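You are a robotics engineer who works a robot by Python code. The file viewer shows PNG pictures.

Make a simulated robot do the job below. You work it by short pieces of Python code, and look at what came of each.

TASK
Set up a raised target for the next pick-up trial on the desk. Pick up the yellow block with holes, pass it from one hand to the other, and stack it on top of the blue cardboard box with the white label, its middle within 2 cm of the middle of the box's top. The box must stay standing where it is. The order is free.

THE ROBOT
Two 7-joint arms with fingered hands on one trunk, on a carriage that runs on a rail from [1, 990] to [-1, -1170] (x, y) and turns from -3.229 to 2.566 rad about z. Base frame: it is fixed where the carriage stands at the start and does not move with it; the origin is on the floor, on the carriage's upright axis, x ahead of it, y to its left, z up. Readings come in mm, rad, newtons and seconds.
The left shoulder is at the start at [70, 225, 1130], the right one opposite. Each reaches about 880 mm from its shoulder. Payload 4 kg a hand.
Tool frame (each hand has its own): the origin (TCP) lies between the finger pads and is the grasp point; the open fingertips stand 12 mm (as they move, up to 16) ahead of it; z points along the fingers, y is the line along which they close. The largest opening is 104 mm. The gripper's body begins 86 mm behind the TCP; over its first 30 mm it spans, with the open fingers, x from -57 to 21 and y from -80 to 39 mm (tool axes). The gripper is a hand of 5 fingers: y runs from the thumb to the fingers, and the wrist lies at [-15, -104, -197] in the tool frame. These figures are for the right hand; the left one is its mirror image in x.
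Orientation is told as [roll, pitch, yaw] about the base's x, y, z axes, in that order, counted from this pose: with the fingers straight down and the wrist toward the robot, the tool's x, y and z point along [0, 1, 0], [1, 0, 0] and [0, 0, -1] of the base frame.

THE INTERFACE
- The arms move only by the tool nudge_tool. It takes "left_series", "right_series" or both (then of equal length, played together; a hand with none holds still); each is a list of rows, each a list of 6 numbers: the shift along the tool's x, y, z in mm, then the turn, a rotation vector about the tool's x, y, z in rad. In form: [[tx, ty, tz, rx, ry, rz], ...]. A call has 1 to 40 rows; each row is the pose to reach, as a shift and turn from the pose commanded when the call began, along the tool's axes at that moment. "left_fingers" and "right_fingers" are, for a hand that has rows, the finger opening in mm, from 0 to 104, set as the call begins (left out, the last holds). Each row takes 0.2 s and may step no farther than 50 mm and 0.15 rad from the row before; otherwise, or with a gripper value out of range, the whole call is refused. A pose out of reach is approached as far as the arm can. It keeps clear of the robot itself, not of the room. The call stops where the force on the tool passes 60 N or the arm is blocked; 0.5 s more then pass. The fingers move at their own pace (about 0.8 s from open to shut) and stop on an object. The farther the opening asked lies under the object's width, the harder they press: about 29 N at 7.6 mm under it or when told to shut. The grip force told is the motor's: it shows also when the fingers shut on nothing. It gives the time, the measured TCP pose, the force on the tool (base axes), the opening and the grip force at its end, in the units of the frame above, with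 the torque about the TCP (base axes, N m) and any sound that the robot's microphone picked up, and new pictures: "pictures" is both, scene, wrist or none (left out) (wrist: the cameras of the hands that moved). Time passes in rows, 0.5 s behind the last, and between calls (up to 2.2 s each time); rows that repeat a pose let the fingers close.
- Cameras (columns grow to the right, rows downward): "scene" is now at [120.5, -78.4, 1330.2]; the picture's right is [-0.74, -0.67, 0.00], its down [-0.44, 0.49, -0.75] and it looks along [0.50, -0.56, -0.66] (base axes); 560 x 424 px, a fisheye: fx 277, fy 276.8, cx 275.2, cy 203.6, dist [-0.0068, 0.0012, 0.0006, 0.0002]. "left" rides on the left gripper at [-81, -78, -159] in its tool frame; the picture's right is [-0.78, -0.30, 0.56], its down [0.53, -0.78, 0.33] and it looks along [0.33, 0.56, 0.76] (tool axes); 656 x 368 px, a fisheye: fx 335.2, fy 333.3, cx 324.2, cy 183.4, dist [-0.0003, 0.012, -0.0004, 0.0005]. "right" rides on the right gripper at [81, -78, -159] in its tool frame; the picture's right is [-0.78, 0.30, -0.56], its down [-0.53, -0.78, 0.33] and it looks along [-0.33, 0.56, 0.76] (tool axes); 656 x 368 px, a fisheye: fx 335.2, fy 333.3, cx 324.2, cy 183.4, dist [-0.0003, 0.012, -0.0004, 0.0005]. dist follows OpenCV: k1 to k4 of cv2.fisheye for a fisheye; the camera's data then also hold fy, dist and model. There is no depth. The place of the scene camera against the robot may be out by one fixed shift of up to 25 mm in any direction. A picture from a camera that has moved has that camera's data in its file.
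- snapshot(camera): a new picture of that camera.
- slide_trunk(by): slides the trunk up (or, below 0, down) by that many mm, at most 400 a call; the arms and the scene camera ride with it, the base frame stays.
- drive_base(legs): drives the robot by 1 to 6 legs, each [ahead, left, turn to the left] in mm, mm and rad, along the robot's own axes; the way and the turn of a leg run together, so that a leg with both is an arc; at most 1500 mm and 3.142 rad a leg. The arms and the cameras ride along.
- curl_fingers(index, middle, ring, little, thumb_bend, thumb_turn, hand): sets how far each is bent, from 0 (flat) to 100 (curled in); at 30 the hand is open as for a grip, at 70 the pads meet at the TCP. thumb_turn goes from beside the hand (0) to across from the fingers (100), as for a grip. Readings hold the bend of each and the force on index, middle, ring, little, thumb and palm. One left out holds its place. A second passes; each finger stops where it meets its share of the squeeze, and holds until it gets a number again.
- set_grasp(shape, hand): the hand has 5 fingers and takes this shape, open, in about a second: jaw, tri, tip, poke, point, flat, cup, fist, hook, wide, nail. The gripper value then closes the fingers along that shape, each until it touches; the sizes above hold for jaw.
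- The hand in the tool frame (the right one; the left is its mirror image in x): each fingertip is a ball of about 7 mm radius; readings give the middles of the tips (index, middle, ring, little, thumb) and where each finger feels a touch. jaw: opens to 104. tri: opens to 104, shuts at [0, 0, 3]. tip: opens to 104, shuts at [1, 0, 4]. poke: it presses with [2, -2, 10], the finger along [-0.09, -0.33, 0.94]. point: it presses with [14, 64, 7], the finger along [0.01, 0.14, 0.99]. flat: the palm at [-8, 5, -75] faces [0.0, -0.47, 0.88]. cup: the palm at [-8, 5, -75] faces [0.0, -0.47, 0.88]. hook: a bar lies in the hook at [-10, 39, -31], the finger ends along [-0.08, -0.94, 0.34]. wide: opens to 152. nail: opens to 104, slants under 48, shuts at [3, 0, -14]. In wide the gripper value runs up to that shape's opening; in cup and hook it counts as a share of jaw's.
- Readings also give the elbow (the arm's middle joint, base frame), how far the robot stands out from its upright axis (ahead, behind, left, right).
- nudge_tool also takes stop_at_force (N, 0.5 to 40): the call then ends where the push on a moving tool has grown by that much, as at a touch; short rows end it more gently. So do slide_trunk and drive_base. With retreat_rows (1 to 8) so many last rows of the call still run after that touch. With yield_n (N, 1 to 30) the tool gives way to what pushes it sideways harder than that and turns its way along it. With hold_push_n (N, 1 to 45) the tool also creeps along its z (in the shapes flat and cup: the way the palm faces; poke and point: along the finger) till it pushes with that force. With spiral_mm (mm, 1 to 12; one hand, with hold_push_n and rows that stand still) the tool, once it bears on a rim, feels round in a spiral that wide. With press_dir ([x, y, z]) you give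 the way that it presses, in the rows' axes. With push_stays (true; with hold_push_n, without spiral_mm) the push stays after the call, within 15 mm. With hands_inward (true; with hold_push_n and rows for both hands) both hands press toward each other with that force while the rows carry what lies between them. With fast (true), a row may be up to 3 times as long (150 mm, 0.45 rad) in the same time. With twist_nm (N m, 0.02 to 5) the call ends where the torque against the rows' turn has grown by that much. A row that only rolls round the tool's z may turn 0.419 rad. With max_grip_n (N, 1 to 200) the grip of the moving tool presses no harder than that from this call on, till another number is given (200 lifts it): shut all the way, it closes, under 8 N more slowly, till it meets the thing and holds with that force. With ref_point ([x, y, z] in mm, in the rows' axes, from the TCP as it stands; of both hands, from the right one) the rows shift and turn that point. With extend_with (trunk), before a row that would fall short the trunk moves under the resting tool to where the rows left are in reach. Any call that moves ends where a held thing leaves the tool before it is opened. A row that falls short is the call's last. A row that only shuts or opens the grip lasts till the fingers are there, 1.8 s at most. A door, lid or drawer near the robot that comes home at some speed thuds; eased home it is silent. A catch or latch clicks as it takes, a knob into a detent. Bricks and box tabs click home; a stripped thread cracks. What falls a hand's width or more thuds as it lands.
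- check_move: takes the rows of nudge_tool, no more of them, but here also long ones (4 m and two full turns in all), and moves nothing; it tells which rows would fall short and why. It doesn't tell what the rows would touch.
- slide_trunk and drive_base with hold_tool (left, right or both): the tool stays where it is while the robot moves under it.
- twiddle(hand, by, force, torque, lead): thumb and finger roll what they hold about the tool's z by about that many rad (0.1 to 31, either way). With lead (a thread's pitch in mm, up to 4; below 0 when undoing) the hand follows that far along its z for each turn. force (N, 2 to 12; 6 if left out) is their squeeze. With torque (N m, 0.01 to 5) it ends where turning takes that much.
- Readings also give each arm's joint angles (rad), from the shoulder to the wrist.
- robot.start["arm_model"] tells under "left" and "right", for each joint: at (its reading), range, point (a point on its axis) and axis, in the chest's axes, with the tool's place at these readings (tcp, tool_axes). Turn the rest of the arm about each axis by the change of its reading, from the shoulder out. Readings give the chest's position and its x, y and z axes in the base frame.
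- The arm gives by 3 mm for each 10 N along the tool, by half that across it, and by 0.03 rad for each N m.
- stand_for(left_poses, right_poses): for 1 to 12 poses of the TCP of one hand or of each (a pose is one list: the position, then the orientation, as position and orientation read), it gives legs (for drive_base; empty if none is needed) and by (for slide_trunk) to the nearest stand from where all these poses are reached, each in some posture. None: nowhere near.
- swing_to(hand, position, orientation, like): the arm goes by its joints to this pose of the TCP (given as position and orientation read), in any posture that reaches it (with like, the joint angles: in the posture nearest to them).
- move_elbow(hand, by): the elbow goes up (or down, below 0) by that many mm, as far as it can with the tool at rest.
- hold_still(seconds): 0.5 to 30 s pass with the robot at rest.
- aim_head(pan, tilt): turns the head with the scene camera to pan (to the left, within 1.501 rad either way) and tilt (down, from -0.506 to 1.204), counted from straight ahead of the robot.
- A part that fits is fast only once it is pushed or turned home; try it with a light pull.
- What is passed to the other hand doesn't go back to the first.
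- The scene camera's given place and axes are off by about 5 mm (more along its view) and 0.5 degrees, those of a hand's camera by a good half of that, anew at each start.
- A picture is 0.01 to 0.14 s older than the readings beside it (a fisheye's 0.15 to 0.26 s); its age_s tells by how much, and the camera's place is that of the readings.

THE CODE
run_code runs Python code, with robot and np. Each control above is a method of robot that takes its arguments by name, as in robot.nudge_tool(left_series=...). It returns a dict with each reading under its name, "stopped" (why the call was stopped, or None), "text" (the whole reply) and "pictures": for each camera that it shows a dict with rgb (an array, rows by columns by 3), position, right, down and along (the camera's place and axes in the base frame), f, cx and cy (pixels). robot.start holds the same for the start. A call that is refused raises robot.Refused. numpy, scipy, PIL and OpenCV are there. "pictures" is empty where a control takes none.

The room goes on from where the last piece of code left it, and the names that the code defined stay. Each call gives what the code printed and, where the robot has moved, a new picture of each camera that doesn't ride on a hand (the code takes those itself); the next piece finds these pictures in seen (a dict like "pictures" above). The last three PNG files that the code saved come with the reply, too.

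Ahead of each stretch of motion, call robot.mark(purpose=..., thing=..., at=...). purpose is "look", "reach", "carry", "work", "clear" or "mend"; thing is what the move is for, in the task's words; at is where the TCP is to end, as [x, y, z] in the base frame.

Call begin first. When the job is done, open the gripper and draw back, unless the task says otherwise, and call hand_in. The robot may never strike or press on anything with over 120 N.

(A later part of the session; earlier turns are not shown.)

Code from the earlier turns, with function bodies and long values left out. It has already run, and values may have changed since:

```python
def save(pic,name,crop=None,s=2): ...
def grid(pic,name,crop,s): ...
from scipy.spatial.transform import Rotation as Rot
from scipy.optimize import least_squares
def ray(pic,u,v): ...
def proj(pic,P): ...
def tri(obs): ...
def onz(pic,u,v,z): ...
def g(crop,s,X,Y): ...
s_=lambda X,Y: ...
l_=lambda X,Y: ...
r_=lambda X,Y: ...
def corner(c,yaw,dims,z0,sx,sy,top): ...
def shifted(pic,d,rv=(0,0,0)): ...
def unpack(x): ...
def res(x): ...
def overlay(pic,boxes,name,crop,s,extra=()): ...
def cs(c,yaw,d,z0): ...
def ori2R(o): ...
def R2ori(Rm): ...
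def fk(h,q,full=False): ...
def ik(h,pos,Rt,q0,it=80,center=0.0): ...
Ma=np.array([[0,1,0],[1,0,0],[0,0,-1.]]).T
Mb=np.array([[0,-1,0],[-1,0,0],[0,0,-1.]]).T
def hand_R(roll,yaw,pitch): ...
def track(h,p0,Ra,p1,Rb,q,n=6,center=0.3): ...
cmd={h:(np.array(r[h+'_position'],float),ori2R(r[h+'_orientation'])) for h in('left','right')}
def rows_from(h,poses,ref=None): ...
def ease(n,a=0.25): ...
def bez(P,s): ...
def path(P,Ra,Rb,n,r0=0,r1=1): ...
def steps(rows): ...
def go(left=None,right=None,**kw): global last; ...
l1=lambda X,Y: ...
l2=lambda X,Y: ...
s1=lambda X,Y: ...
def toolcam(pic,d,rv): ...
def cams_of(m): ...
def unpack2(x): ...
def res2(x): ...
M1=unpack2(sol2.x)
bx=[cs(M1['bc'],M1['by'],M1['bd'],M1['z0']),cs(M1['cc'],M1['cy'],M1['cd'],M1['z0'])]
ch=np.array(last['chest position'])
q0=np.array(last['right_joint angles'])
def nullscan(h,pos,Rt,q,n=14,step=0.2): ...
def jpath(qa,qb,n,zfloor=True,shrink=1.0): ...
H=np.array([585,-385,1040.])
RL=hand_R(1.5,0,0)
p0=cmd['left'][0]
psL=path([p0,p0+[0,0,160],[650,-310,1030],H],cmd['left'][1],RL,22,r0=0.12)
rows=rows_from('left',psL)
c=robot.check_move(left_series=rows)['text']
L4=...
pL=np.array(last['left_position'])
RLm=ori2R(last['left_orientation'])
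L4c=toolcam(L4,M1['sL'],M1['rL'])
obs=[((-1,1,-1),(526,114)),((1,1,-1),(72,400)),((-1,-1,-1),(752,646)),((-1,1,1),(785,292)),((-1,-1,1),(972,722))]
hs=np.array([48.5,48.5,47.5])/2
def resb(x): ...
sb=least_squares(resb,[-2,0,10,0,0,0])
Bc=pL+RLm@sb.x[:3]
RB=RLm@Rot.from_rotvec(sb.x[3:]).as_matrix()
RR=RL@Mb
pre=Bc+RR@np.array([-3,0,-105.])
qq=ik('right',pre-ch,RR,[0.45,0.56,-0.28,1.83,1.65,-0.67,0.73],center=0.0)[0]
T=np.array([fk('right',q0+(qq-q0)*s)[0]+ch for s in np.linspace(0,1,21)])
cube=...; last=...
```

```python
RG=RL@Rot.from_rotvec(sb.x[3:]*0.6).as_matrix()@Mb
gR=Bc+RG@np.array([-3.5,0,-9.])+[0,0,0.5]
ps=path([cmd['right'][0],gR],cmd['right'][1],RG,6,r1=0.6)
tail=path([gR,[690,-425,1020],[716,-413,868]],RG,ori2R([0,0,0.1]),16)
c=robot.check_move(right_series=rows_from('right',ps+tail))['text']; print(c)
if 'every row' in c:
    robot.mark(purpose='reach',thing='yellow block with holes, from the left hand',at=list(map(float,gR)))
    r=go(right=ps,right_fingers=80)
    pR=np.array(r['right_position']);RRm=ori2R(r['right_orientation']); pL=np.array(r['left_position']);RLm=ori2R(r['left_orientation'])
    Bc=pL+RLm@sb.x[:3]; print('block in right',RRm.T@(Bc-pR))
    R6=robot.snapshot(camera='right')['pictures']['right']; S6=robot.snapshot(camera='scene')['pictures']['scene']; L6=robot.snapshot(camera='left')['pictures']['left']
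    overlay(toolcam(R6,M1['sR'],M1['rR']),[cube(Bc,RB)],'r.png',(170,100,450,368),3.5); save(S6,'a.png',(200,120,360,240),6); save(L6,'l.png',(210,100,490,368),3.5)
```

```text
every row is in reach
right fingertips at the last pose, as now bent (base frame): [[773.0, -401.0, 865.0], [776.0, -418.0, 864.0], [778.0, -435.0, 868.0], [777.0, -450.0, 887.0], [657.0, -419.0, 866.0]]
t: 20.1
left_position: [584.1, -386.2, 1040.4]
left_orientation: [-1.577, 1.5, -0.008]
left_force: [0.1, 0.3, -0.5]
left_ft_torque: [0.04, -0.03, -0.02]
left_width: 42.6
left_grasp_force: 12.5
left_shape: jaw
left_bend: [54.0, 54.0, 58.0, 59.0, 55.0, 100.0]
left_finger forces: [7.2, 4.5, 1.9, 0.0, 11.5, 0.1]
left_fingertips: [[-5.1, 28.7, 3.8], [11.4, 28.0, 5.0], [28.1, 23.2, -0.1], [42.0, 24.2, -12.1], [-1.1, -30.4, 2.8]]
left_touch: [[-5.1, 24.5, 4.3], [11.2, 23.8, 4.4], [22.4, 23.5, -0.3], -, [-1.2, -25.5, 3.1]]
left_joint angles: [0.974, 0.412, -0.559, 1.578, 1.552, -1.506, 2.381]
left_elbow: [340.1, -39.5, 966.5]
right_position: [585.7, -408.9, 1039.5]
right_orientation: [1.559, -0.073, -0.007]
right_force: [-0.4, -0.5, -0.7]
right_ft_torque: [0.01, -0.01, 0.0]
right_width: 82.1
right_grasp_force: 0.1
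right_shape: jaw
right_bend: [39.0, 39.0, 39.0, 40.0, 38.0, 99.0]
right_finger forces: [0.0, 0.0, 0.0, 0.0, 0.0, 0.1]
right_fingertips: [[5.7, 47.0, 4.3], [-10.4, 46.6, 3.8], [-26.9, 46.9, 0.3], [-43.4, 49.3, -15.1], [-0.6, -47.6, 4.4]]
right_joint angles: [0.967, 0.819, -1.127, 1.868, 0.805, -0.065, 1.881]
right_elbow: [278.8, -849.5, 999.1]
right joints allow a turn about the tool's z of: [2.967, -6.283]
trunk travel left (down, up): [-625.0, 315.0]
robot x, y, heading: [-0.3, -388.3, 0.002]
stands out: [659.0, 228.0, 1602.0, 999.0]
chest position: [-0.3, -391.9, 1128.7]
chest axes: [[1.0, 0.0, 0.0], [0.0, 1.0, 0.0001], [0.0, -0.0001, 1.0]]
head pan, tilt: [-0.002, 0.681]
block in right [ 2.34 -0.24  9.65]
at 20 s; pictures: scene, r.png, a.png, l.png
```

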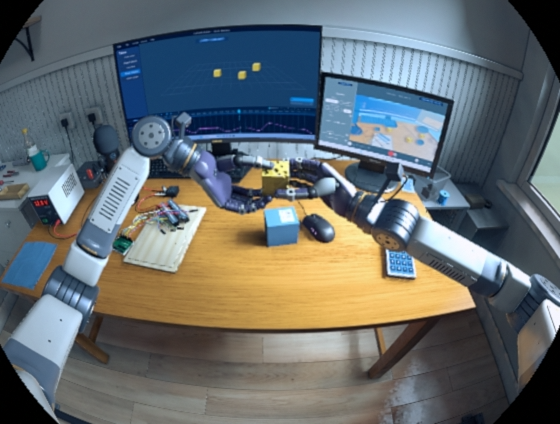

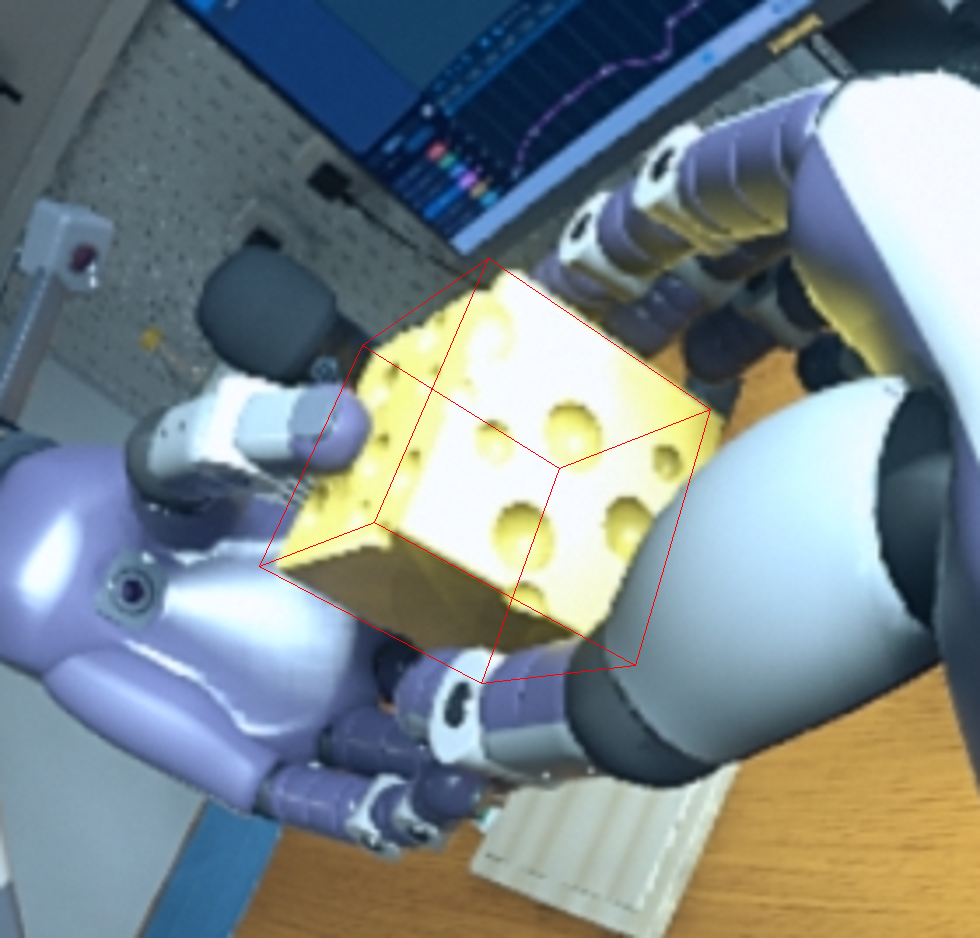

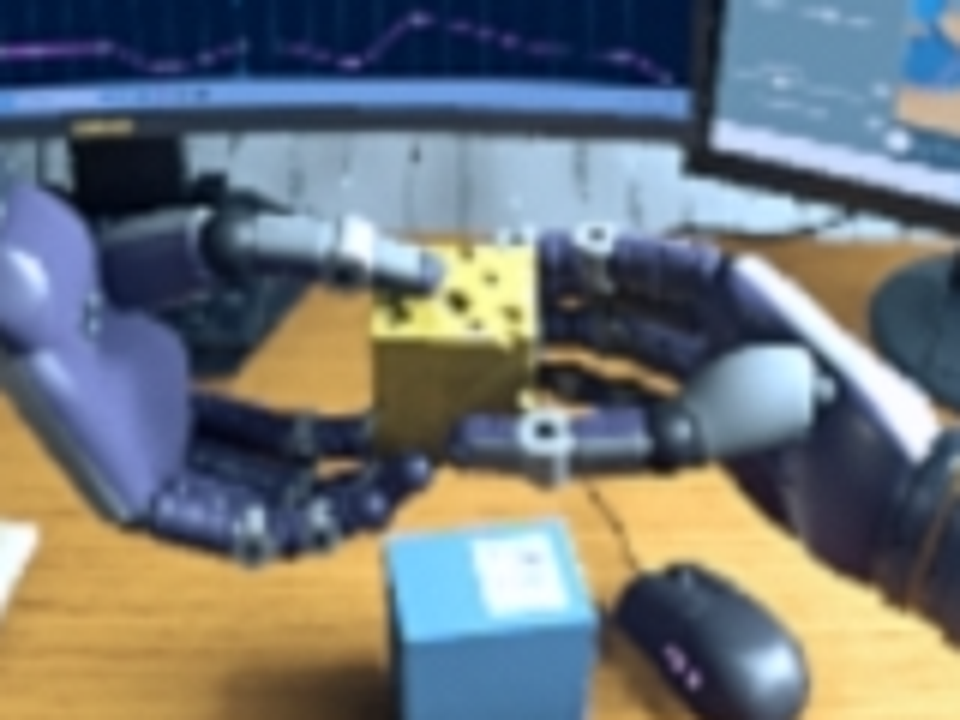

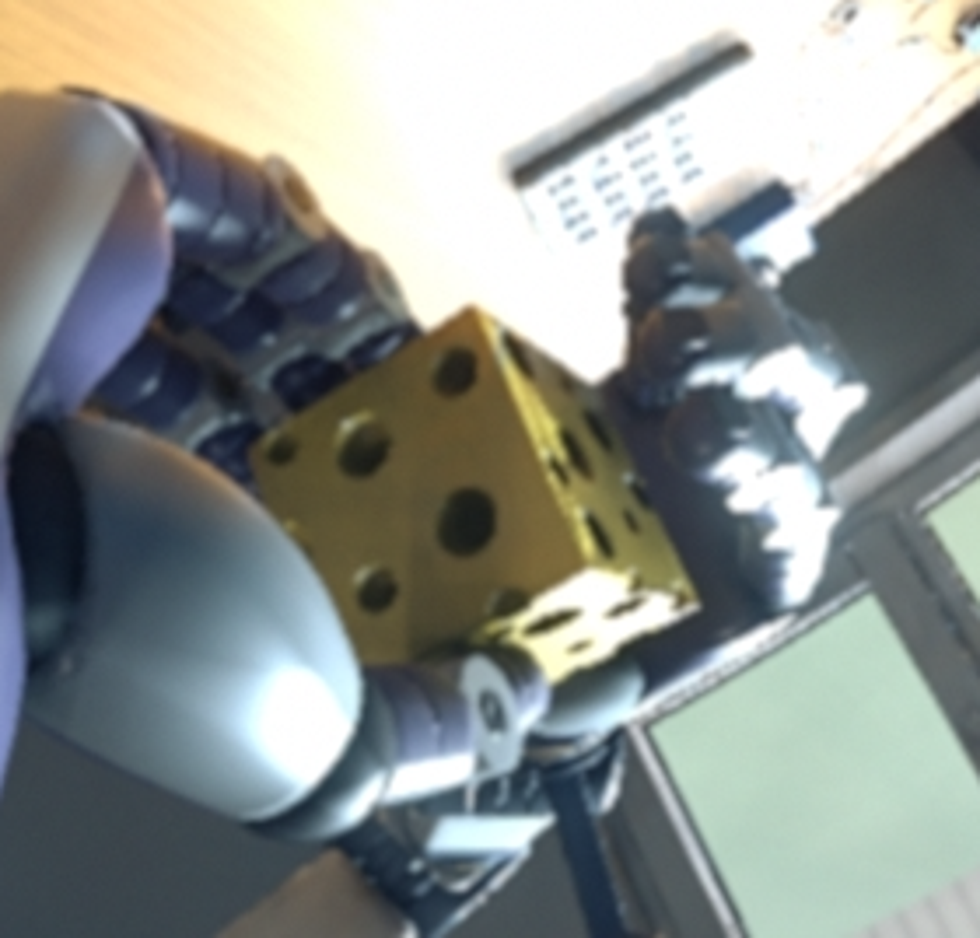

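```python
r=go(right=[cmd['right']],right_fingers=38)
R7=robot.snapshot(camera='right')['pictures']['right']; S7=robot.snapshot(camera='scene')['pictures']['scene']
grid(R7,'r.png',(235,160,395,310),6); save(S7,'a.png',(200,120,360,240),6)
```

```text
t: 21.7
left_position: [583.8, -386.3, 1040.4]
left_orientation: [-1.583, 1.5, -0.017]
left_force: [-1.7, -0.1, -0.3]
left_mean force: [-1.05, -0.17, -0.08]
left_ft_torque: [-0.01, 0.03, -0.03]
left_width: 42.6
left_grasp_force: 12.4
left_shape: jaw
left_bend: [54.0, 53.0, 58.0, 59.0, 55.0, 100.0]
left_finger forces: [7.3, 4.9, 2.3, 0.0, 12.4, 0.0]
left_fingertips: [[-5.1, 28.7, 3.8], [11.3, 29.6, 3.4], [28.1, 23.2, -0.1], [42.0, 24.2, -12.1], [-0.1, -29.9, 3.3]]
left_touch: [[-5.1, 23.3, 3.9], [11.6, 24.6, 4.0], [23.1, 23.4, 0.0], -, [-0.3, -25.1, 3.2]]
left_joint angles: [0.974, 0.412, -0.559, 1.578, 1.553, -1.506, 2.381]
left_elbow: [340.1, -39.5, 966.5]
right_position: [585.9, -408.7, 1039.7]
right_orientation: [1.559, -0.074, -0.007]
right_force: [1.1, 0.7, -0.5]
right_mean force: [0.86, -0.14, -0.08]
right_ft_torque: [0.02, 0.0, -0.01]
right_width: 39.0
right_grasp_force: 14.7
right_shape: jaw
right_bend: [54.0, 54.0, 59.0, 60.0, 55.0, 100.0]
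right_finger forces: [13.2, 8.9, 1.3, 0.0, 20.8, 0.0]
right_fingertips: [[6.0, 27.7, 4.3], [-10.9, 28.5, 4.0], [-28.2, 21.1, 0.1], [-42.1, 21.6, -11.7], [0.1, -30.2, 3.5]]
right_touch: [[6.3, 23.8, 4.2], [-10.3, 24.0, 4.7], [-21.5, 23.1, -1.6], -, [0.8, -24.9, 3.0]]
right_joint angles: [0.965, 0.817, -1.126, 1.868, 0.805, -0.063, 1.881]
right_elbow: [278.8, -849.5, 999.1]
right joints allow a turn about the tool's z of: [2.967, -6.283]
trunk travel left (down, up): [-625.0, 315.0]
robot x, y, heading: [-0.3, -388.3, 0.002]
stands out: [650.0, 228.0, 1602.0, 999.0]
chest position: [-0.2, -391.8, 1128.7]
chest axes: [[1.0, 0.0, 0.0], [0.0, 1.0, 0.0], [0.0, 0.0, 1.0]]
head pan, tilt: [-0.002, 0.681]
at 22 s; pictures: scene, r.png, a.png
```

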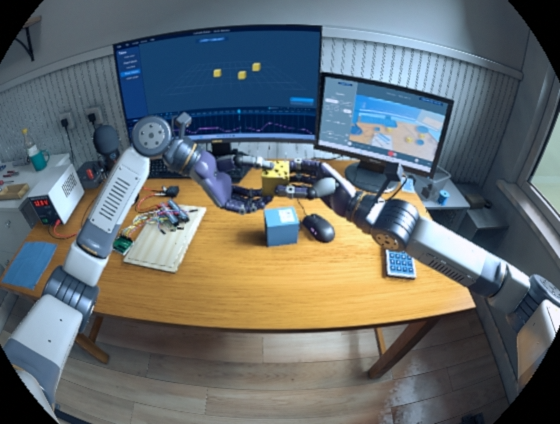

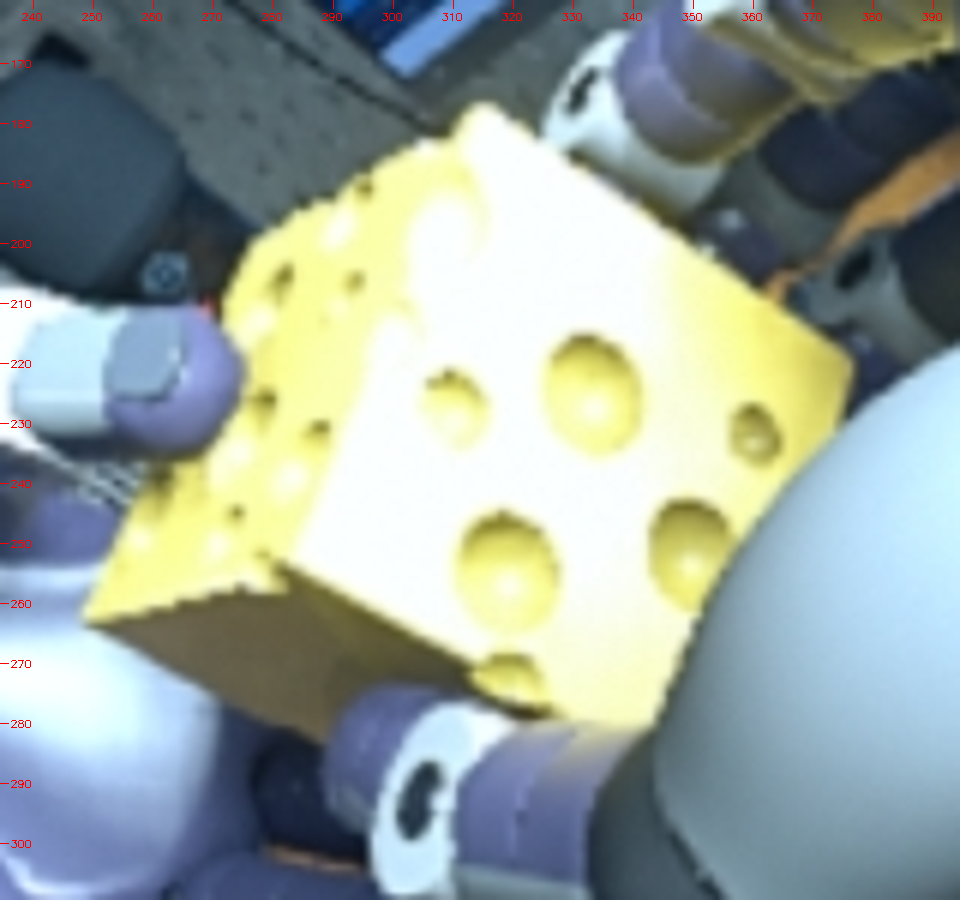

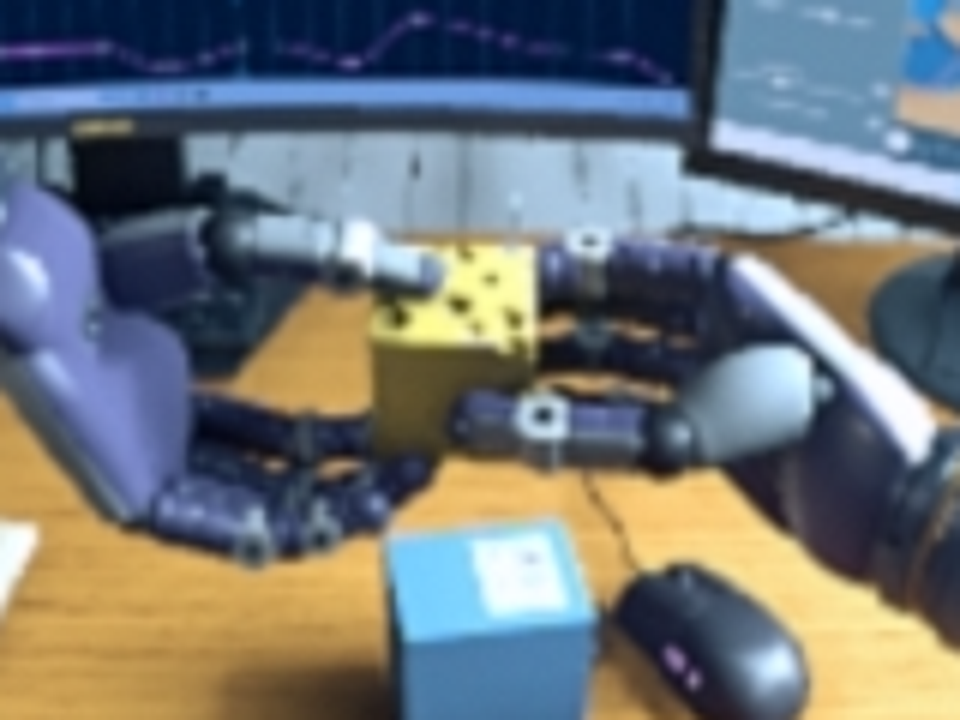

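```python
p0,Ra=cmd['left']; away=np.array([545,-190,1045.])
ps=[(p0,Ra)]*2+path([p0,p0+[0,120,0],away],Ra,Ra,8)
c=robot.check_move(left_series=rows_from('left',ps))['text']; print(c)
if 'every row' in c:
    robot.mark(purpose='clear',thing='yellow block with holes',at=list(away))
    r=go(left=ps,left_fingers=84)
    R8=robot.snapshot(camera='right')['pictures']['right']; S8=robot.snapshot(camera='scene')['pictures']['scene']; L8=robot.snapshot(camera='left')['pictures']['left']
    grid(R8,'r.png',(235,160,395,310),6); save(L8,'l.png',None,1.6)
```

```text
every row is in reach
left fingertips at the last pose, as now bent (base frame): [[551.0, -195.0, 1018.0], [536.0, -195.0, 1016.0], [518.0, -191.0, 1021.0], [504.0, -179.0, 1019.0], [542.0, -194.0, 1076.0]]
t: 25.0
left_position: [543.9, -188.9, 1045.3]
left_orientation: [-1.577, 1.5, -0.009]
left_force: [1.3, 0.2, -0.3]
left_ft_torque: [0.0, 0.0, -0.03]
left_width: 85.1
left_grasp_force: 0.0
left_shape: jaw
left_bend: [38.0, 38.0, 37.0, 41.0, 37.0, 98.0]
left_finger forces: [0.1, 0.0, 0.1, 0.0, 0.0, 0.1]
left_fingertips: [[-6.3, 49.2, 3.4], [11.2, 48.4, 4.5], [26.9, 50.1, -0.4], [41.5, 47.2, -13.7], [0.0, -51.0, 2.5]]
left_joint angles: [0.806, 0.785, -0.291, 1.62, 1.833, -1.695, 2.164]
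left_elbow: [259.0, 70.1, 973.9]
right_position: [585.8, -408.9, 1039.6]
right_orientation: [1.558, -0.072, -0.009]
right_force: [-0.1, -0.2, -0.2]
right_ft_torque: [0.0, 0.01, 0.01]
right_width: 41.1
right_grasp_force: 11.3
right_shape: jaw
right_bend: [55.0, 54.0, 58.0, 61.0, 55.0, 100.0]
right_finger forces: [6.5, 4.6, 1.8, 0.0, 11.1, 0.0]
right_fingertips: [[6.4, 25.9, 4.1], [-9.9, 27.2, 4.2], [-26.7, 22.6, 0.4], [-42.1, 21.6, -11.7], [-0.2, -32.5, 3.5]]
right_touch: [[5.9, 21.7, 4.1], [-10.9, 21.5, 4.4], [-22.0, 21.4, -0.4], -, [0.2, -25.6, 3.0]]
right_joint angles: [0.967, 0.819, -1.127, 1.868, 0.805, -0.063, 1.881]
right_elbow: [278.8, -849.5, 999.1]
left joints allow a turn about the tool's z of: [4.014, -1.396]
trunk travel left (down, up): [-625.0, 315.0]
robot x, y, heading: [-0.3, -388.3, 0.002]
stands out: [649.0, 228.0, 1602.0, 999.0]
chest position: [-0.2, -391.9, 1128.7]
chest axes: [[1.0, 0.0, -0.0001], [0.0, 1.0, 0.0], [0.0001, 0.0, 1.0]]
head pan, tilt: [-0.002, 0.681]
at 25 s; pictures: scene, r.png, l.png
```

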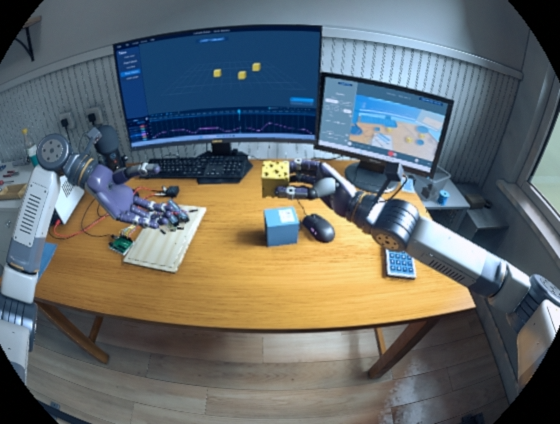

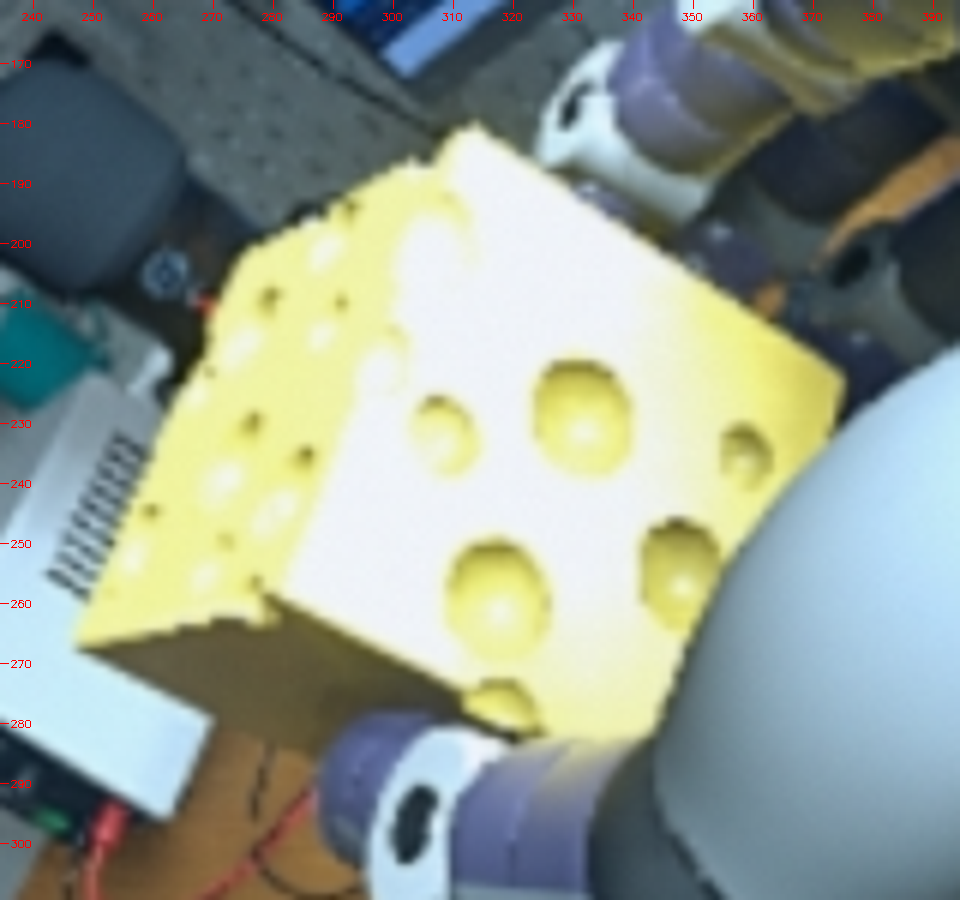

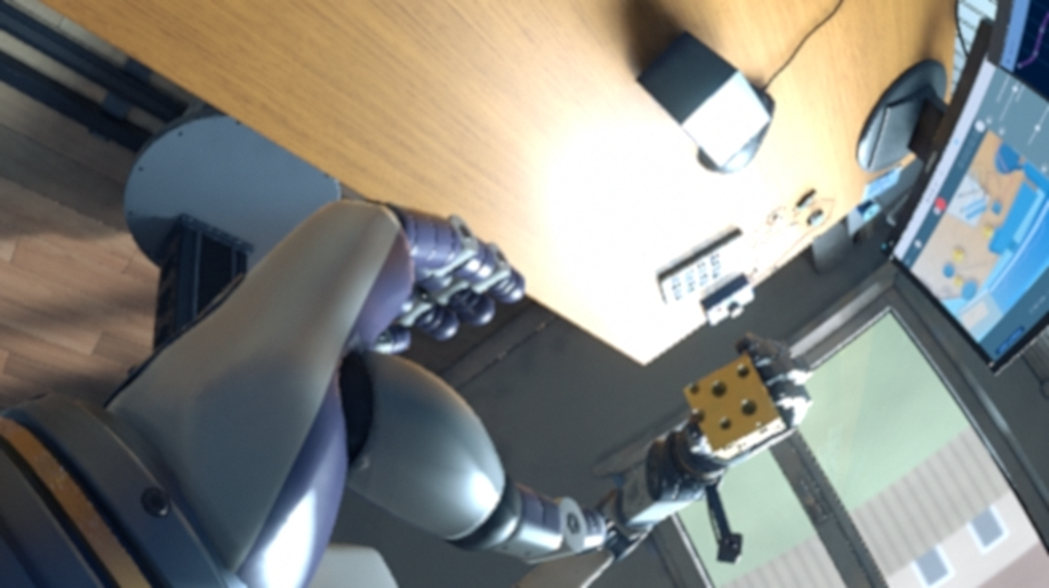

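```python
pR=np.array(last['right_position']);RRm=ori2R(last['right_orientation'])
R8c=toolcam(R8,M1['sR'],M1['rR'])
obs=[((1,1,-1),(472,121)),((-1,1,-1),(847,381)),((1,-1,-1),(280,596)),((1,1,1),(243,256)),((1,-1,1),(72,648))]
def resb2(x):
    Rb=Rot.from_rotvec(x[3:6]).as_matrix(); r=[]
    for sg,(X,Y) in obs: r+=list((proj(R8c,pR+RRm@(x[:3]+Rb@(hs*sg)))-g((235,160),6,X,Y))/0.8)
    return np.array(r)
sb2=least_squares(resb2,[2,-2,10,0,0,0]); print(sb2.x,sb2.fun)
bR=np.array([2.0,-2.0,10.0]); 
Rp=ori2R([0,0,0.162])
tgt=np.array([717.5,-413.8,834+23.7])
plc=tgt-Rp@bR; hov=plc+[0,0,24]
p0,Ra=cmd['right']
ps=path([p0,[660,-415,1030],hov+[0,0,110],hov],Ra,Rp,19,r1=0.85)
rows=rows_from('right',ps); print(plc,steps(rows))
c=robot.check_move(right_series=rows_from('right',ps+[(plc-[0,0,8],Rp)]))['text']; print(c)
if 'every row' in c and steps(rows)[1]<0.15:
    robot.mark(purpose='carry',thing='yellow block with holes, onto the blue cardboard box',at=list(map(float,plc)))
    r=go(right=ps)
    R9=robot.snapshot(camera='right')['pictures']['right']; S9=robot.snapshot(camera='scene')['pictures']['scene']; L9=robot.snapshot(camera='left')['pictures']['left']
    pR=np.array(last['right_position']);RRm=ori2R(last['right_orientation'])
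    blk=cube(pR+RRm@bR,RRm)
    overlay(toolcam(R9,M1['sR'],M1['rR']),[bx[0],blk],'r.png',(160,130,420,368),4)
    overlay(toolcam(L9,M1['sL'],M1['rL']),[bx[0],blk],'l.png',(380,0,560,140),6)
    overlay(shifted(toolcam(S9,M1['sS'],M1['rS']),M1['sB']),[bx[0],blk],'a.png',(240,165,330,255),10)
```

```text
[-0.49 -3.26  8.52 -0.03  0.01 -0.01] [-0.03  0.6   0.34 -0.53  0.07 -0.08  0.12  0.25 -0.51 -0.27]
[ 719.8  -415.45  867.7 ] (np.float64(14.5), 0.11790850522073204)
every row is in reach
right fingertips at the last pose, as now bent (base frame): [[745.0, -405.0, 856.0], [748.0, -421.0, 856.0], [747.0, -438.0, 860.0], [748.0, -454.0, 872.0], [688.0, -421.0, 857.0]]
t: 30.1
left_position: [542.9, -190.7, 1047.1]
left_orientation: [-1.58, 1.501, -0.011]
left_force: [0.0, -0.3, 0.1]
left_ft_torque: [0.01, -0.04, 0.0]
left_width: 85.1
left_grasp_force: 0.1
left_shape: jaw
left_bend: [38.0, 38.0, 37.0, 41.0, 37.0, 98.0]
left_finger forces: [0.0, 0.0, 0.0, 0.0, 0.0, 0.0]
left_fingertips: [[-6.3, 49.2, 3.4], [11.2, 48.4, 4.5], [26.9, 50.1, -0.4], [41.5, 47.2, -13.7], [0.0, -51.0, 2.5]]
left_joint angles: [0.799, 0.784, -0.293, 1.62, 1.829, -1.689, 2.159]
left_elbow: [257.1, 69.6, 975.0]
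right_position: [720.0, -415.9, 892.6]
right_orientation: [0.001, 0.005, 0.162]
right_force: [0.0, 0.8, 0.3]
right_ft_torque: [-0.03, -0.02, -0.01]
right_width: 41.1
right_grasp_force: 12.0
right_shape: jaw
right_bend: [55.0, 55.0, 58.0, 61.0, 55.0, 100.0]
right_finger forces: [6.4, 4.9, 2.3, 0.0, 11.3, 0.0]
right_fingertips: [[6.4, 25.9, 4.1], [-11.2, 27.4, 3.7], [-26.7, 22.6, 0.4], [-42.1, 21.6, -11.7], [-0.2, -32.5, 3.5]]
right_touch: [[6.3, 21.9, 3.4], [-12.3, 21.6, 4.0], [-22.5, 21.6, -0.1], -, [1.0, -25.7, 3.2]]
right_joint angles: [1.354, 0.239, -1.321, 1.143, 0.864, -1.176, 0.773]
right_elbow: [395.1, -676.6, 1066.6]
right joints allow a turn about the tool's z of: [1.222, -1.222]
trunk travel left (down, up): [-625.0, 315.0]
robot x, y, heading: [-0.3, -388.3, 0.002]
stands out: [785.0, 228.0, 1602.0, 999.0]
chest position: [0.1, -391.6, 1133.3]
chest axes: [[1.0, 0.0, 0.0], [0.0, 1.0, 0.0001], [0.0, -0.0001, 1.0]]
head pan, tilt: [-0.002, 0.681]
at 30 s; pictures: scene, r.png, l.png, a.png
```

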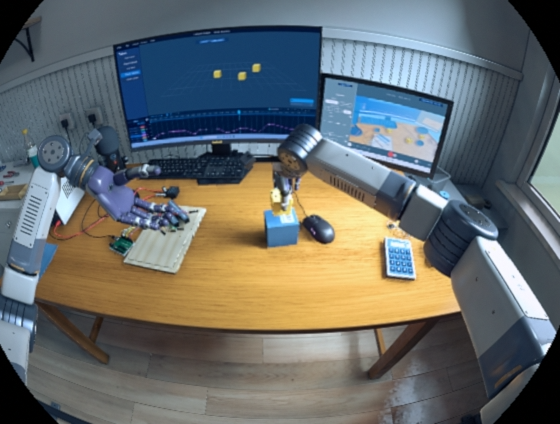

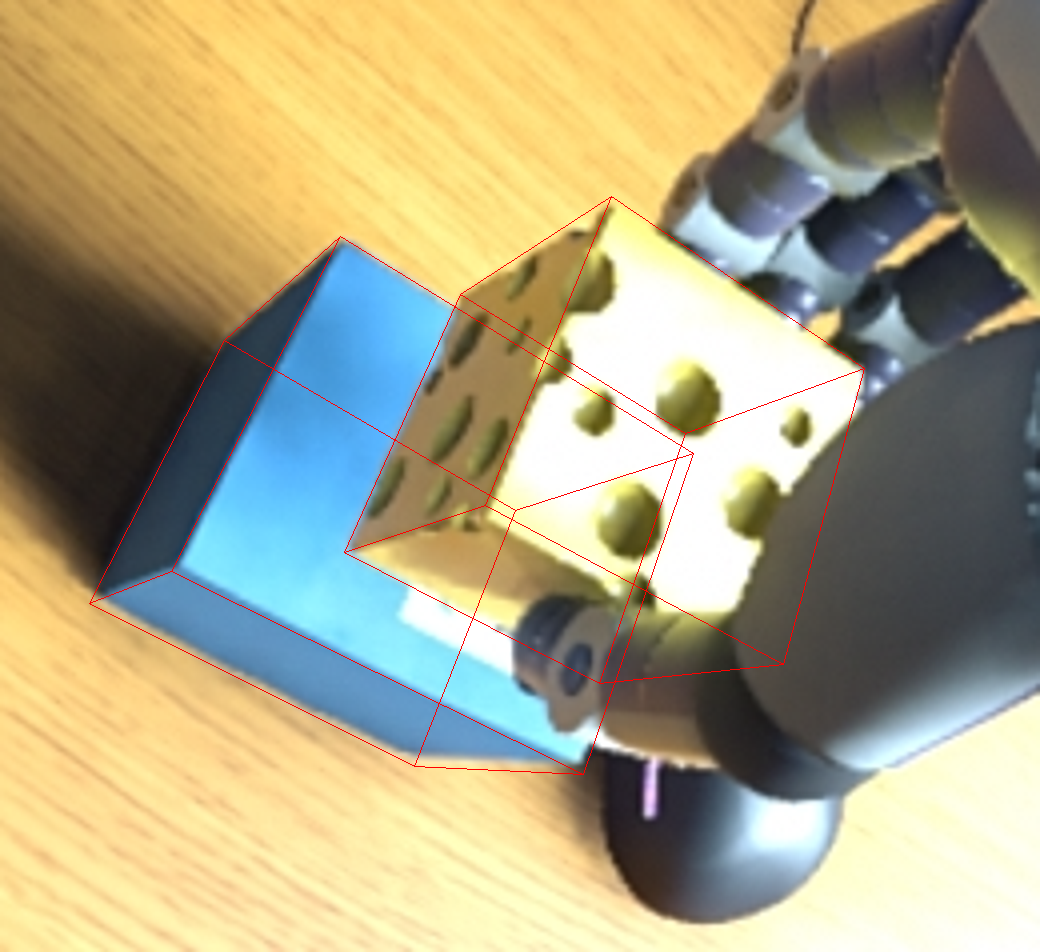

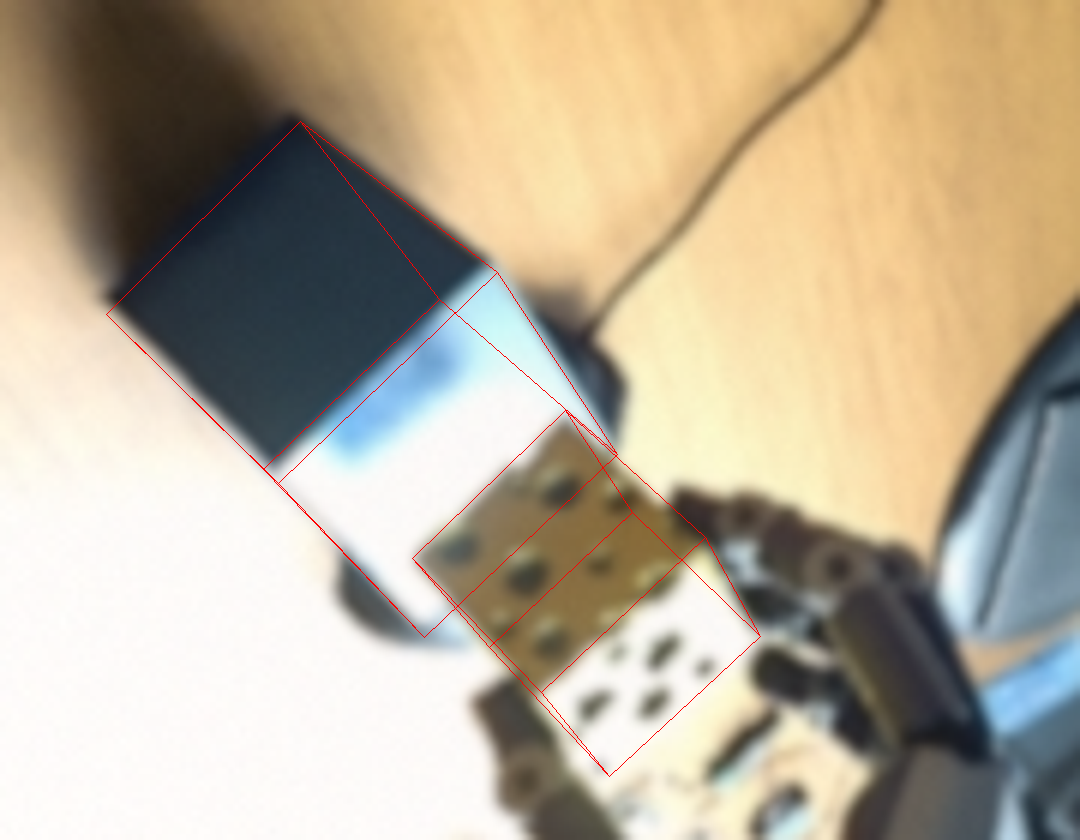

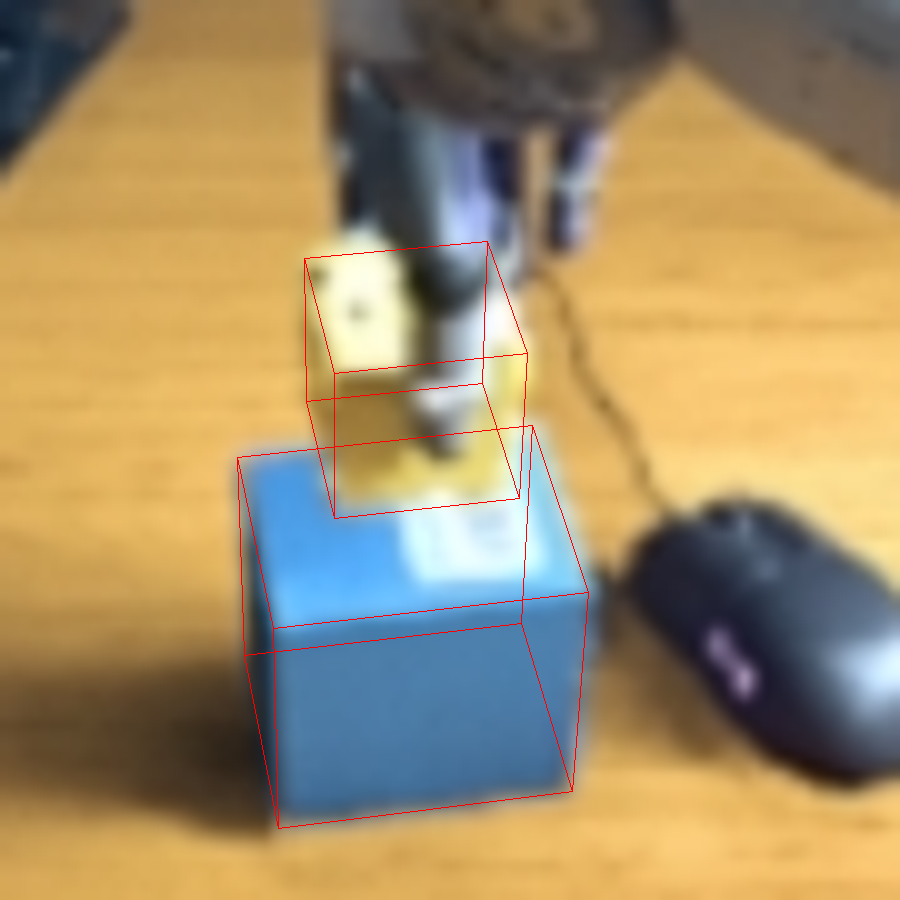

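```python
robot.mark(purpose='carry',thing='yellow block with holes, onto the blue cardboard box',at=[720,-415.5,866])
p0,Ra=cmd['right']
ps=[(np.array([p0[0],p0[1],z]),Ra) for z in (887,882,877,873,870,868,866,864,862,860,858)]
r=go(right=ps,stop_at_force=2.5)
R10=robot.snapshot(camera='right')['pictures']['right']; L10=robot.snapshot(camera='left')['pictures']['left']
save(R10,'r.png',(160,130,420,368),4); save(L10,'l.png',(380,0,560,140),6)
```

```text
t: 32.9
left_position: [542.7, -190.6, 1047.0]
left_orientation: [-1.581, 1.5, -0.013]
left_force: [-0.2, 0.4, 0.2]
left_ft_torque: [0.0, 0.05, -0.01]
left_width: 85.1
left_grasp_force: 0.0
left_shape: jaw
left_bend: [38.0, 38.0, 37.0, 41.0, 37.0, 98.0]
left_finger forces: [0.2, 0.0, 0.0, 0.0, 0.0, 0.1]
left_fingertips: [[-6.3, 49.2, 3.4], [11.2, 48.4, 4.5], [26.9, 50.1, -0.4], [41.5, 47.2, -13.7], [0.0, -51.0, 2.5]]
left_joint angles: [0.799, 0.784, -0.293, 1.62, 1.829, -1.689, 2.159]
left_elbow: [257.1, 69.6, 975.0]
right_position: [719.7, -414.7, 864.6]
right_orientation: [0.001, 0.005, 0.162]
right_force: [0.3, -0.1, -0.4]
right_ft_torque: [0.02, 0.0, 0.0]
right_width: 41.8
right_grasp_force: 12.4
right_shape: jaw
right_bend: [55.0, 54.0, 57.0, 61.0, 55.0, 100.0]
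right_finger forces: [6.4, 5.6, 1.0, 0.0, 11.9, 0.0]
right_fingertips: [[6.4, 25.9, 4.1], [-10.7, 27.3, 4.0], [-28.1, 24.4, -0.5], [-42.1, 21.6, -11.7], [-0.8, -31.2, 2.5]]
right_touch: [[6.2, 21.8, 4.3], [-12.3, 23.0, 4.1], [-23.0, 23.7, 0.0], -, [-0.3, -25.3, 3.6]]
right_joint angles: [1.311, 0.232, -1.328, 1.126, 0.831, -1.136, 0.78]
right_elbow: [398.1, -677.6, 1050.2]
right joints allow a turn about the tool's z of: [1.222, -1.222]
trunk travel left (down, up): [-628.0, 312.0]
robot x, y, heading: [-0.3, -388.3, 0.002]
stands out: [785.0, 228.0, 1602.0, 999.0]
chest position: [-0.1, -391.5, 1133.2]
chest axes: [[1.0, 0.0, 0.0002], [0.0, 1.0, 0.0], [-0.0002, 0.0, 1.0]]
head pan, tilt: [-0.002, 0.681]
stopped in row 11 (right hand): the force on the tool changed by as much as was asked; the commanded pose now lies on the row's line, as far along as the tool got
at 33 s; pictures: scene, r.png, l.png
```

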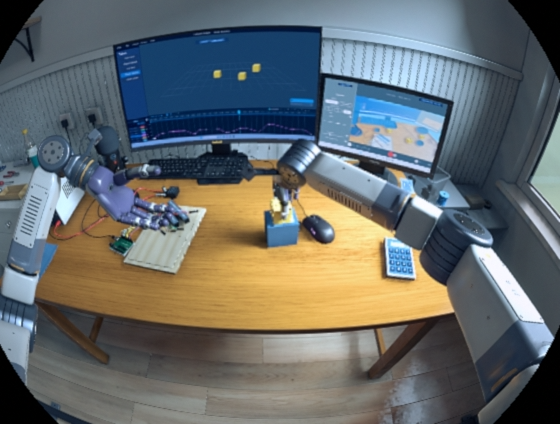

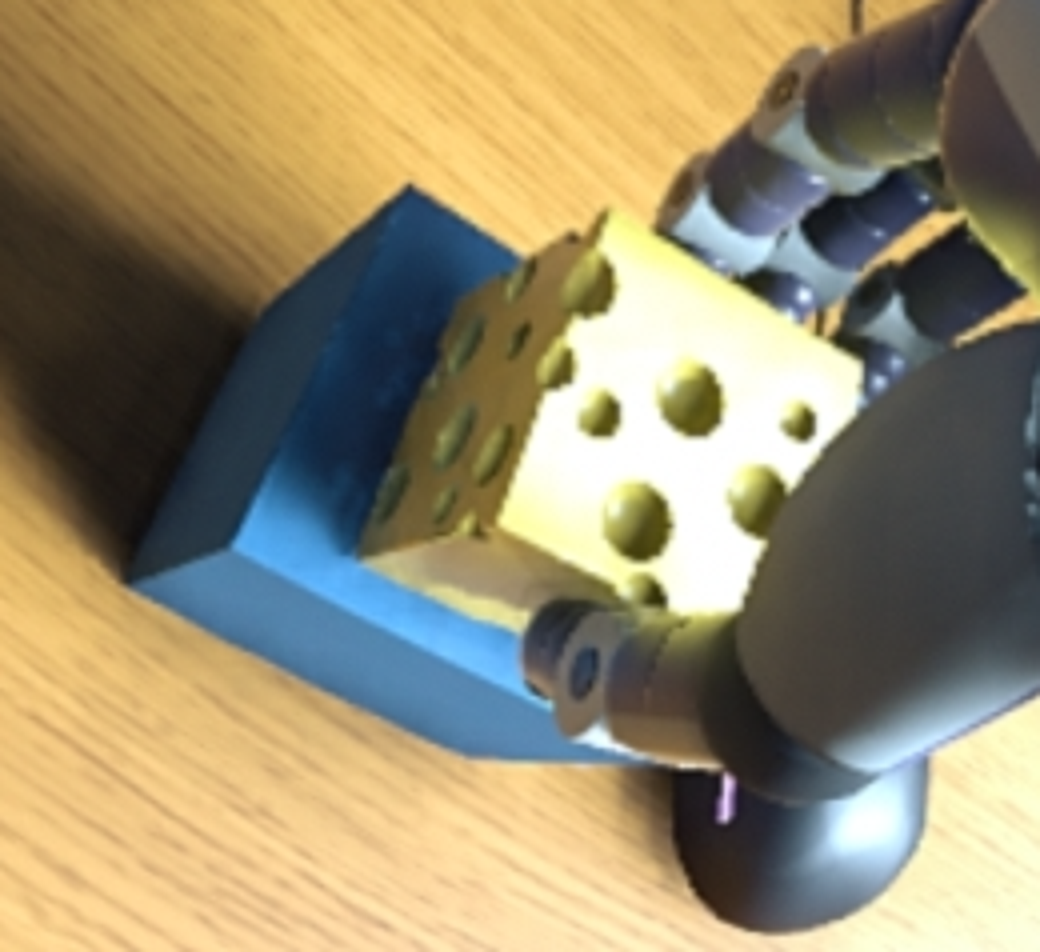

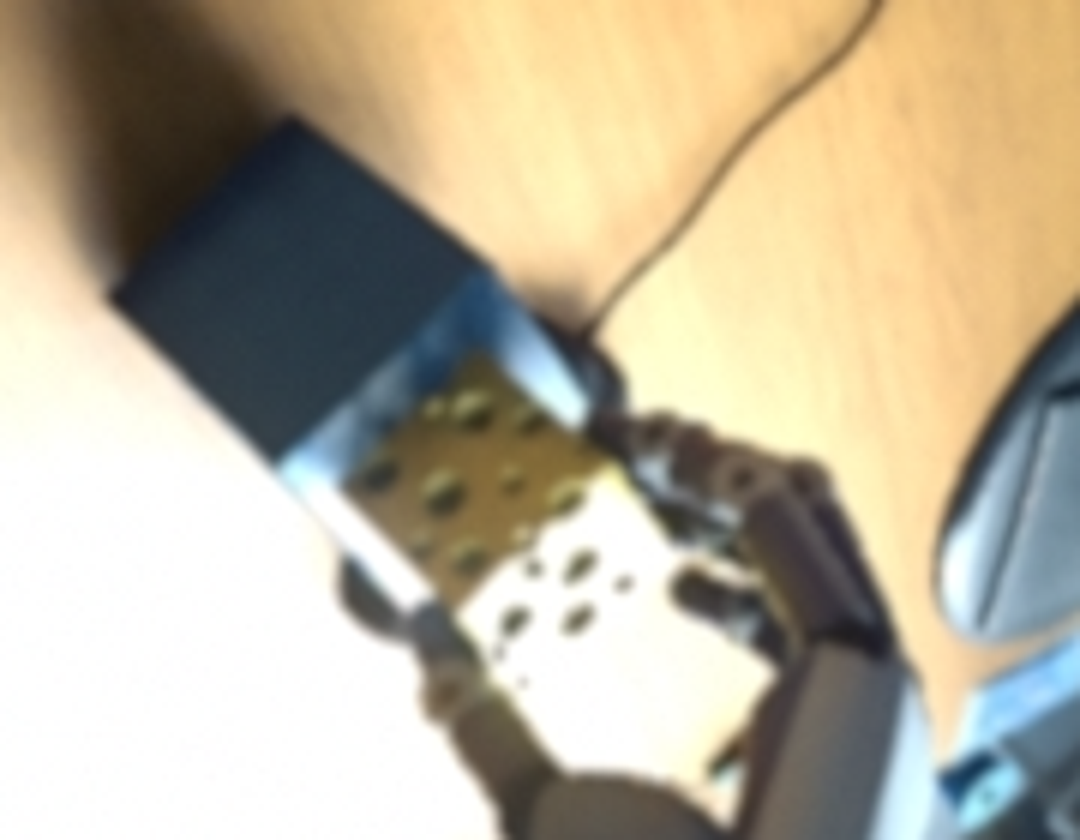

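```python
p0,Ra=cmd['right']; away=np.array([650,-480,1010.])
ps=[(p0,Ra)]*3+path([p0,p0+[0,0,90],p0+[0,0,130],away],Ra,Ra,9)
c=robot.check_move(right_series=rows_from('right',ps))['text']; print(c)
if 'every row' in c:
    robot.mark(purpose='clear',thing='yellow block with holes',at=list(away))
    r=go(right=ps,right_fingers=86)
    R11=robot.snapshot(camera='right')['pictures']['right']; L11=robot.snapshot(camera='left')['pictures']['left']; S11=robot.snapshot(camera='scene')['pictures']['scene']
    save(R11,'r.png',None,1.6); grid(L11,'l.png',(380,0,520,130),7); grid(S11,'a.png',(240,175,330,255),10)
```

```text
every row is in reach
right fingertips at the last pose, as now bent (base frame): [[675.0, -470.0, 1004.0], [678.0, -487.0, 1004.0], [678.0, -504.0, 1008.0], [678.0, -520.0, 1020.0], [619.0, -487.0, 1005.0]]
t: 36.6
left_position: [542.9, -190.5, 1046.9]
left_orientation: [-1.583, 1.501, -0.014]
left_force: [0.3, -0.4, 0.7]
left_ft_torque: [0.0, 0.01, -0.01]
left_width: 85.1
left_grasp_force: 0.0
left_shape: jaw
left_bend: [38.0, 38.0, 37.0, 41.0, 37.0, 98.0]
left_finger forces: [0.1, 0.0, 0.0, 0.0, 0.0, 0.1]
left_fingertips: [[-6.3, 49.2, 3.4], [11.2, 48.4, 4.5], [26.9, 50.1, -0.4], [41.5, 47.2, -13.7], [0.0, -51.0, 2.5]]
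left_joint angles: [0.796, 0.784, -0.293, 1.621, 1.829, -1.688, 2.157]
left_elbow: [258.8, 73.1, 976.7]
right_position: [649.7, -480.6, 1006.6]
right_orientation: [0.001, 0.001, 0.161]
right_force: [-0.6, -0.6, -0.4]
right_ft_torque: [0.0, -0.01, 0.01]
right_width: 86.8
right_grasp_force: 0.1
right_shape: jaw
right_bend: [37.0, 37.0, 37.0, 39.0, 36.0, 98.0]
right_finger forces: [0.1, 0.0, 0.1, 0.0, 0.0, 0.0]
right_fingertips: [[5.9, 49.9, 3.7], [-10.9, 50.1, 4.4], [-28.2, 51.3, 0.5], [-42.0, 47.9, -14.6], [-0.4, -51.1, 3.1]]
right_joint angles: [1.454, 0.504, -1.194, 1.574, 0.983, -1.452, 0.822]
right_elbow: [376.8, -763.0, 1108.4]
right joints allow a turn about the tool's z of: [2.094, -1.92]
trunk travel left (down, up): [-628.0, 312.0]
robot x, y, heading: [-0.3, -388.3, 0.002]
stands out: [725.0, 228.0, 1602.0, 999.0]
chest position: [0.6, -390.9, 1133.8]
chest axes: [[1.0, 0.0001, -0.0001], [-0.0001, 1.0, -0.0001], [0.0001, 0.0001, 1.0]]
head pan, tilt: [-0.002, 0.681]
at 37 s; pictures: scene, r.png, l.png, a.png
```

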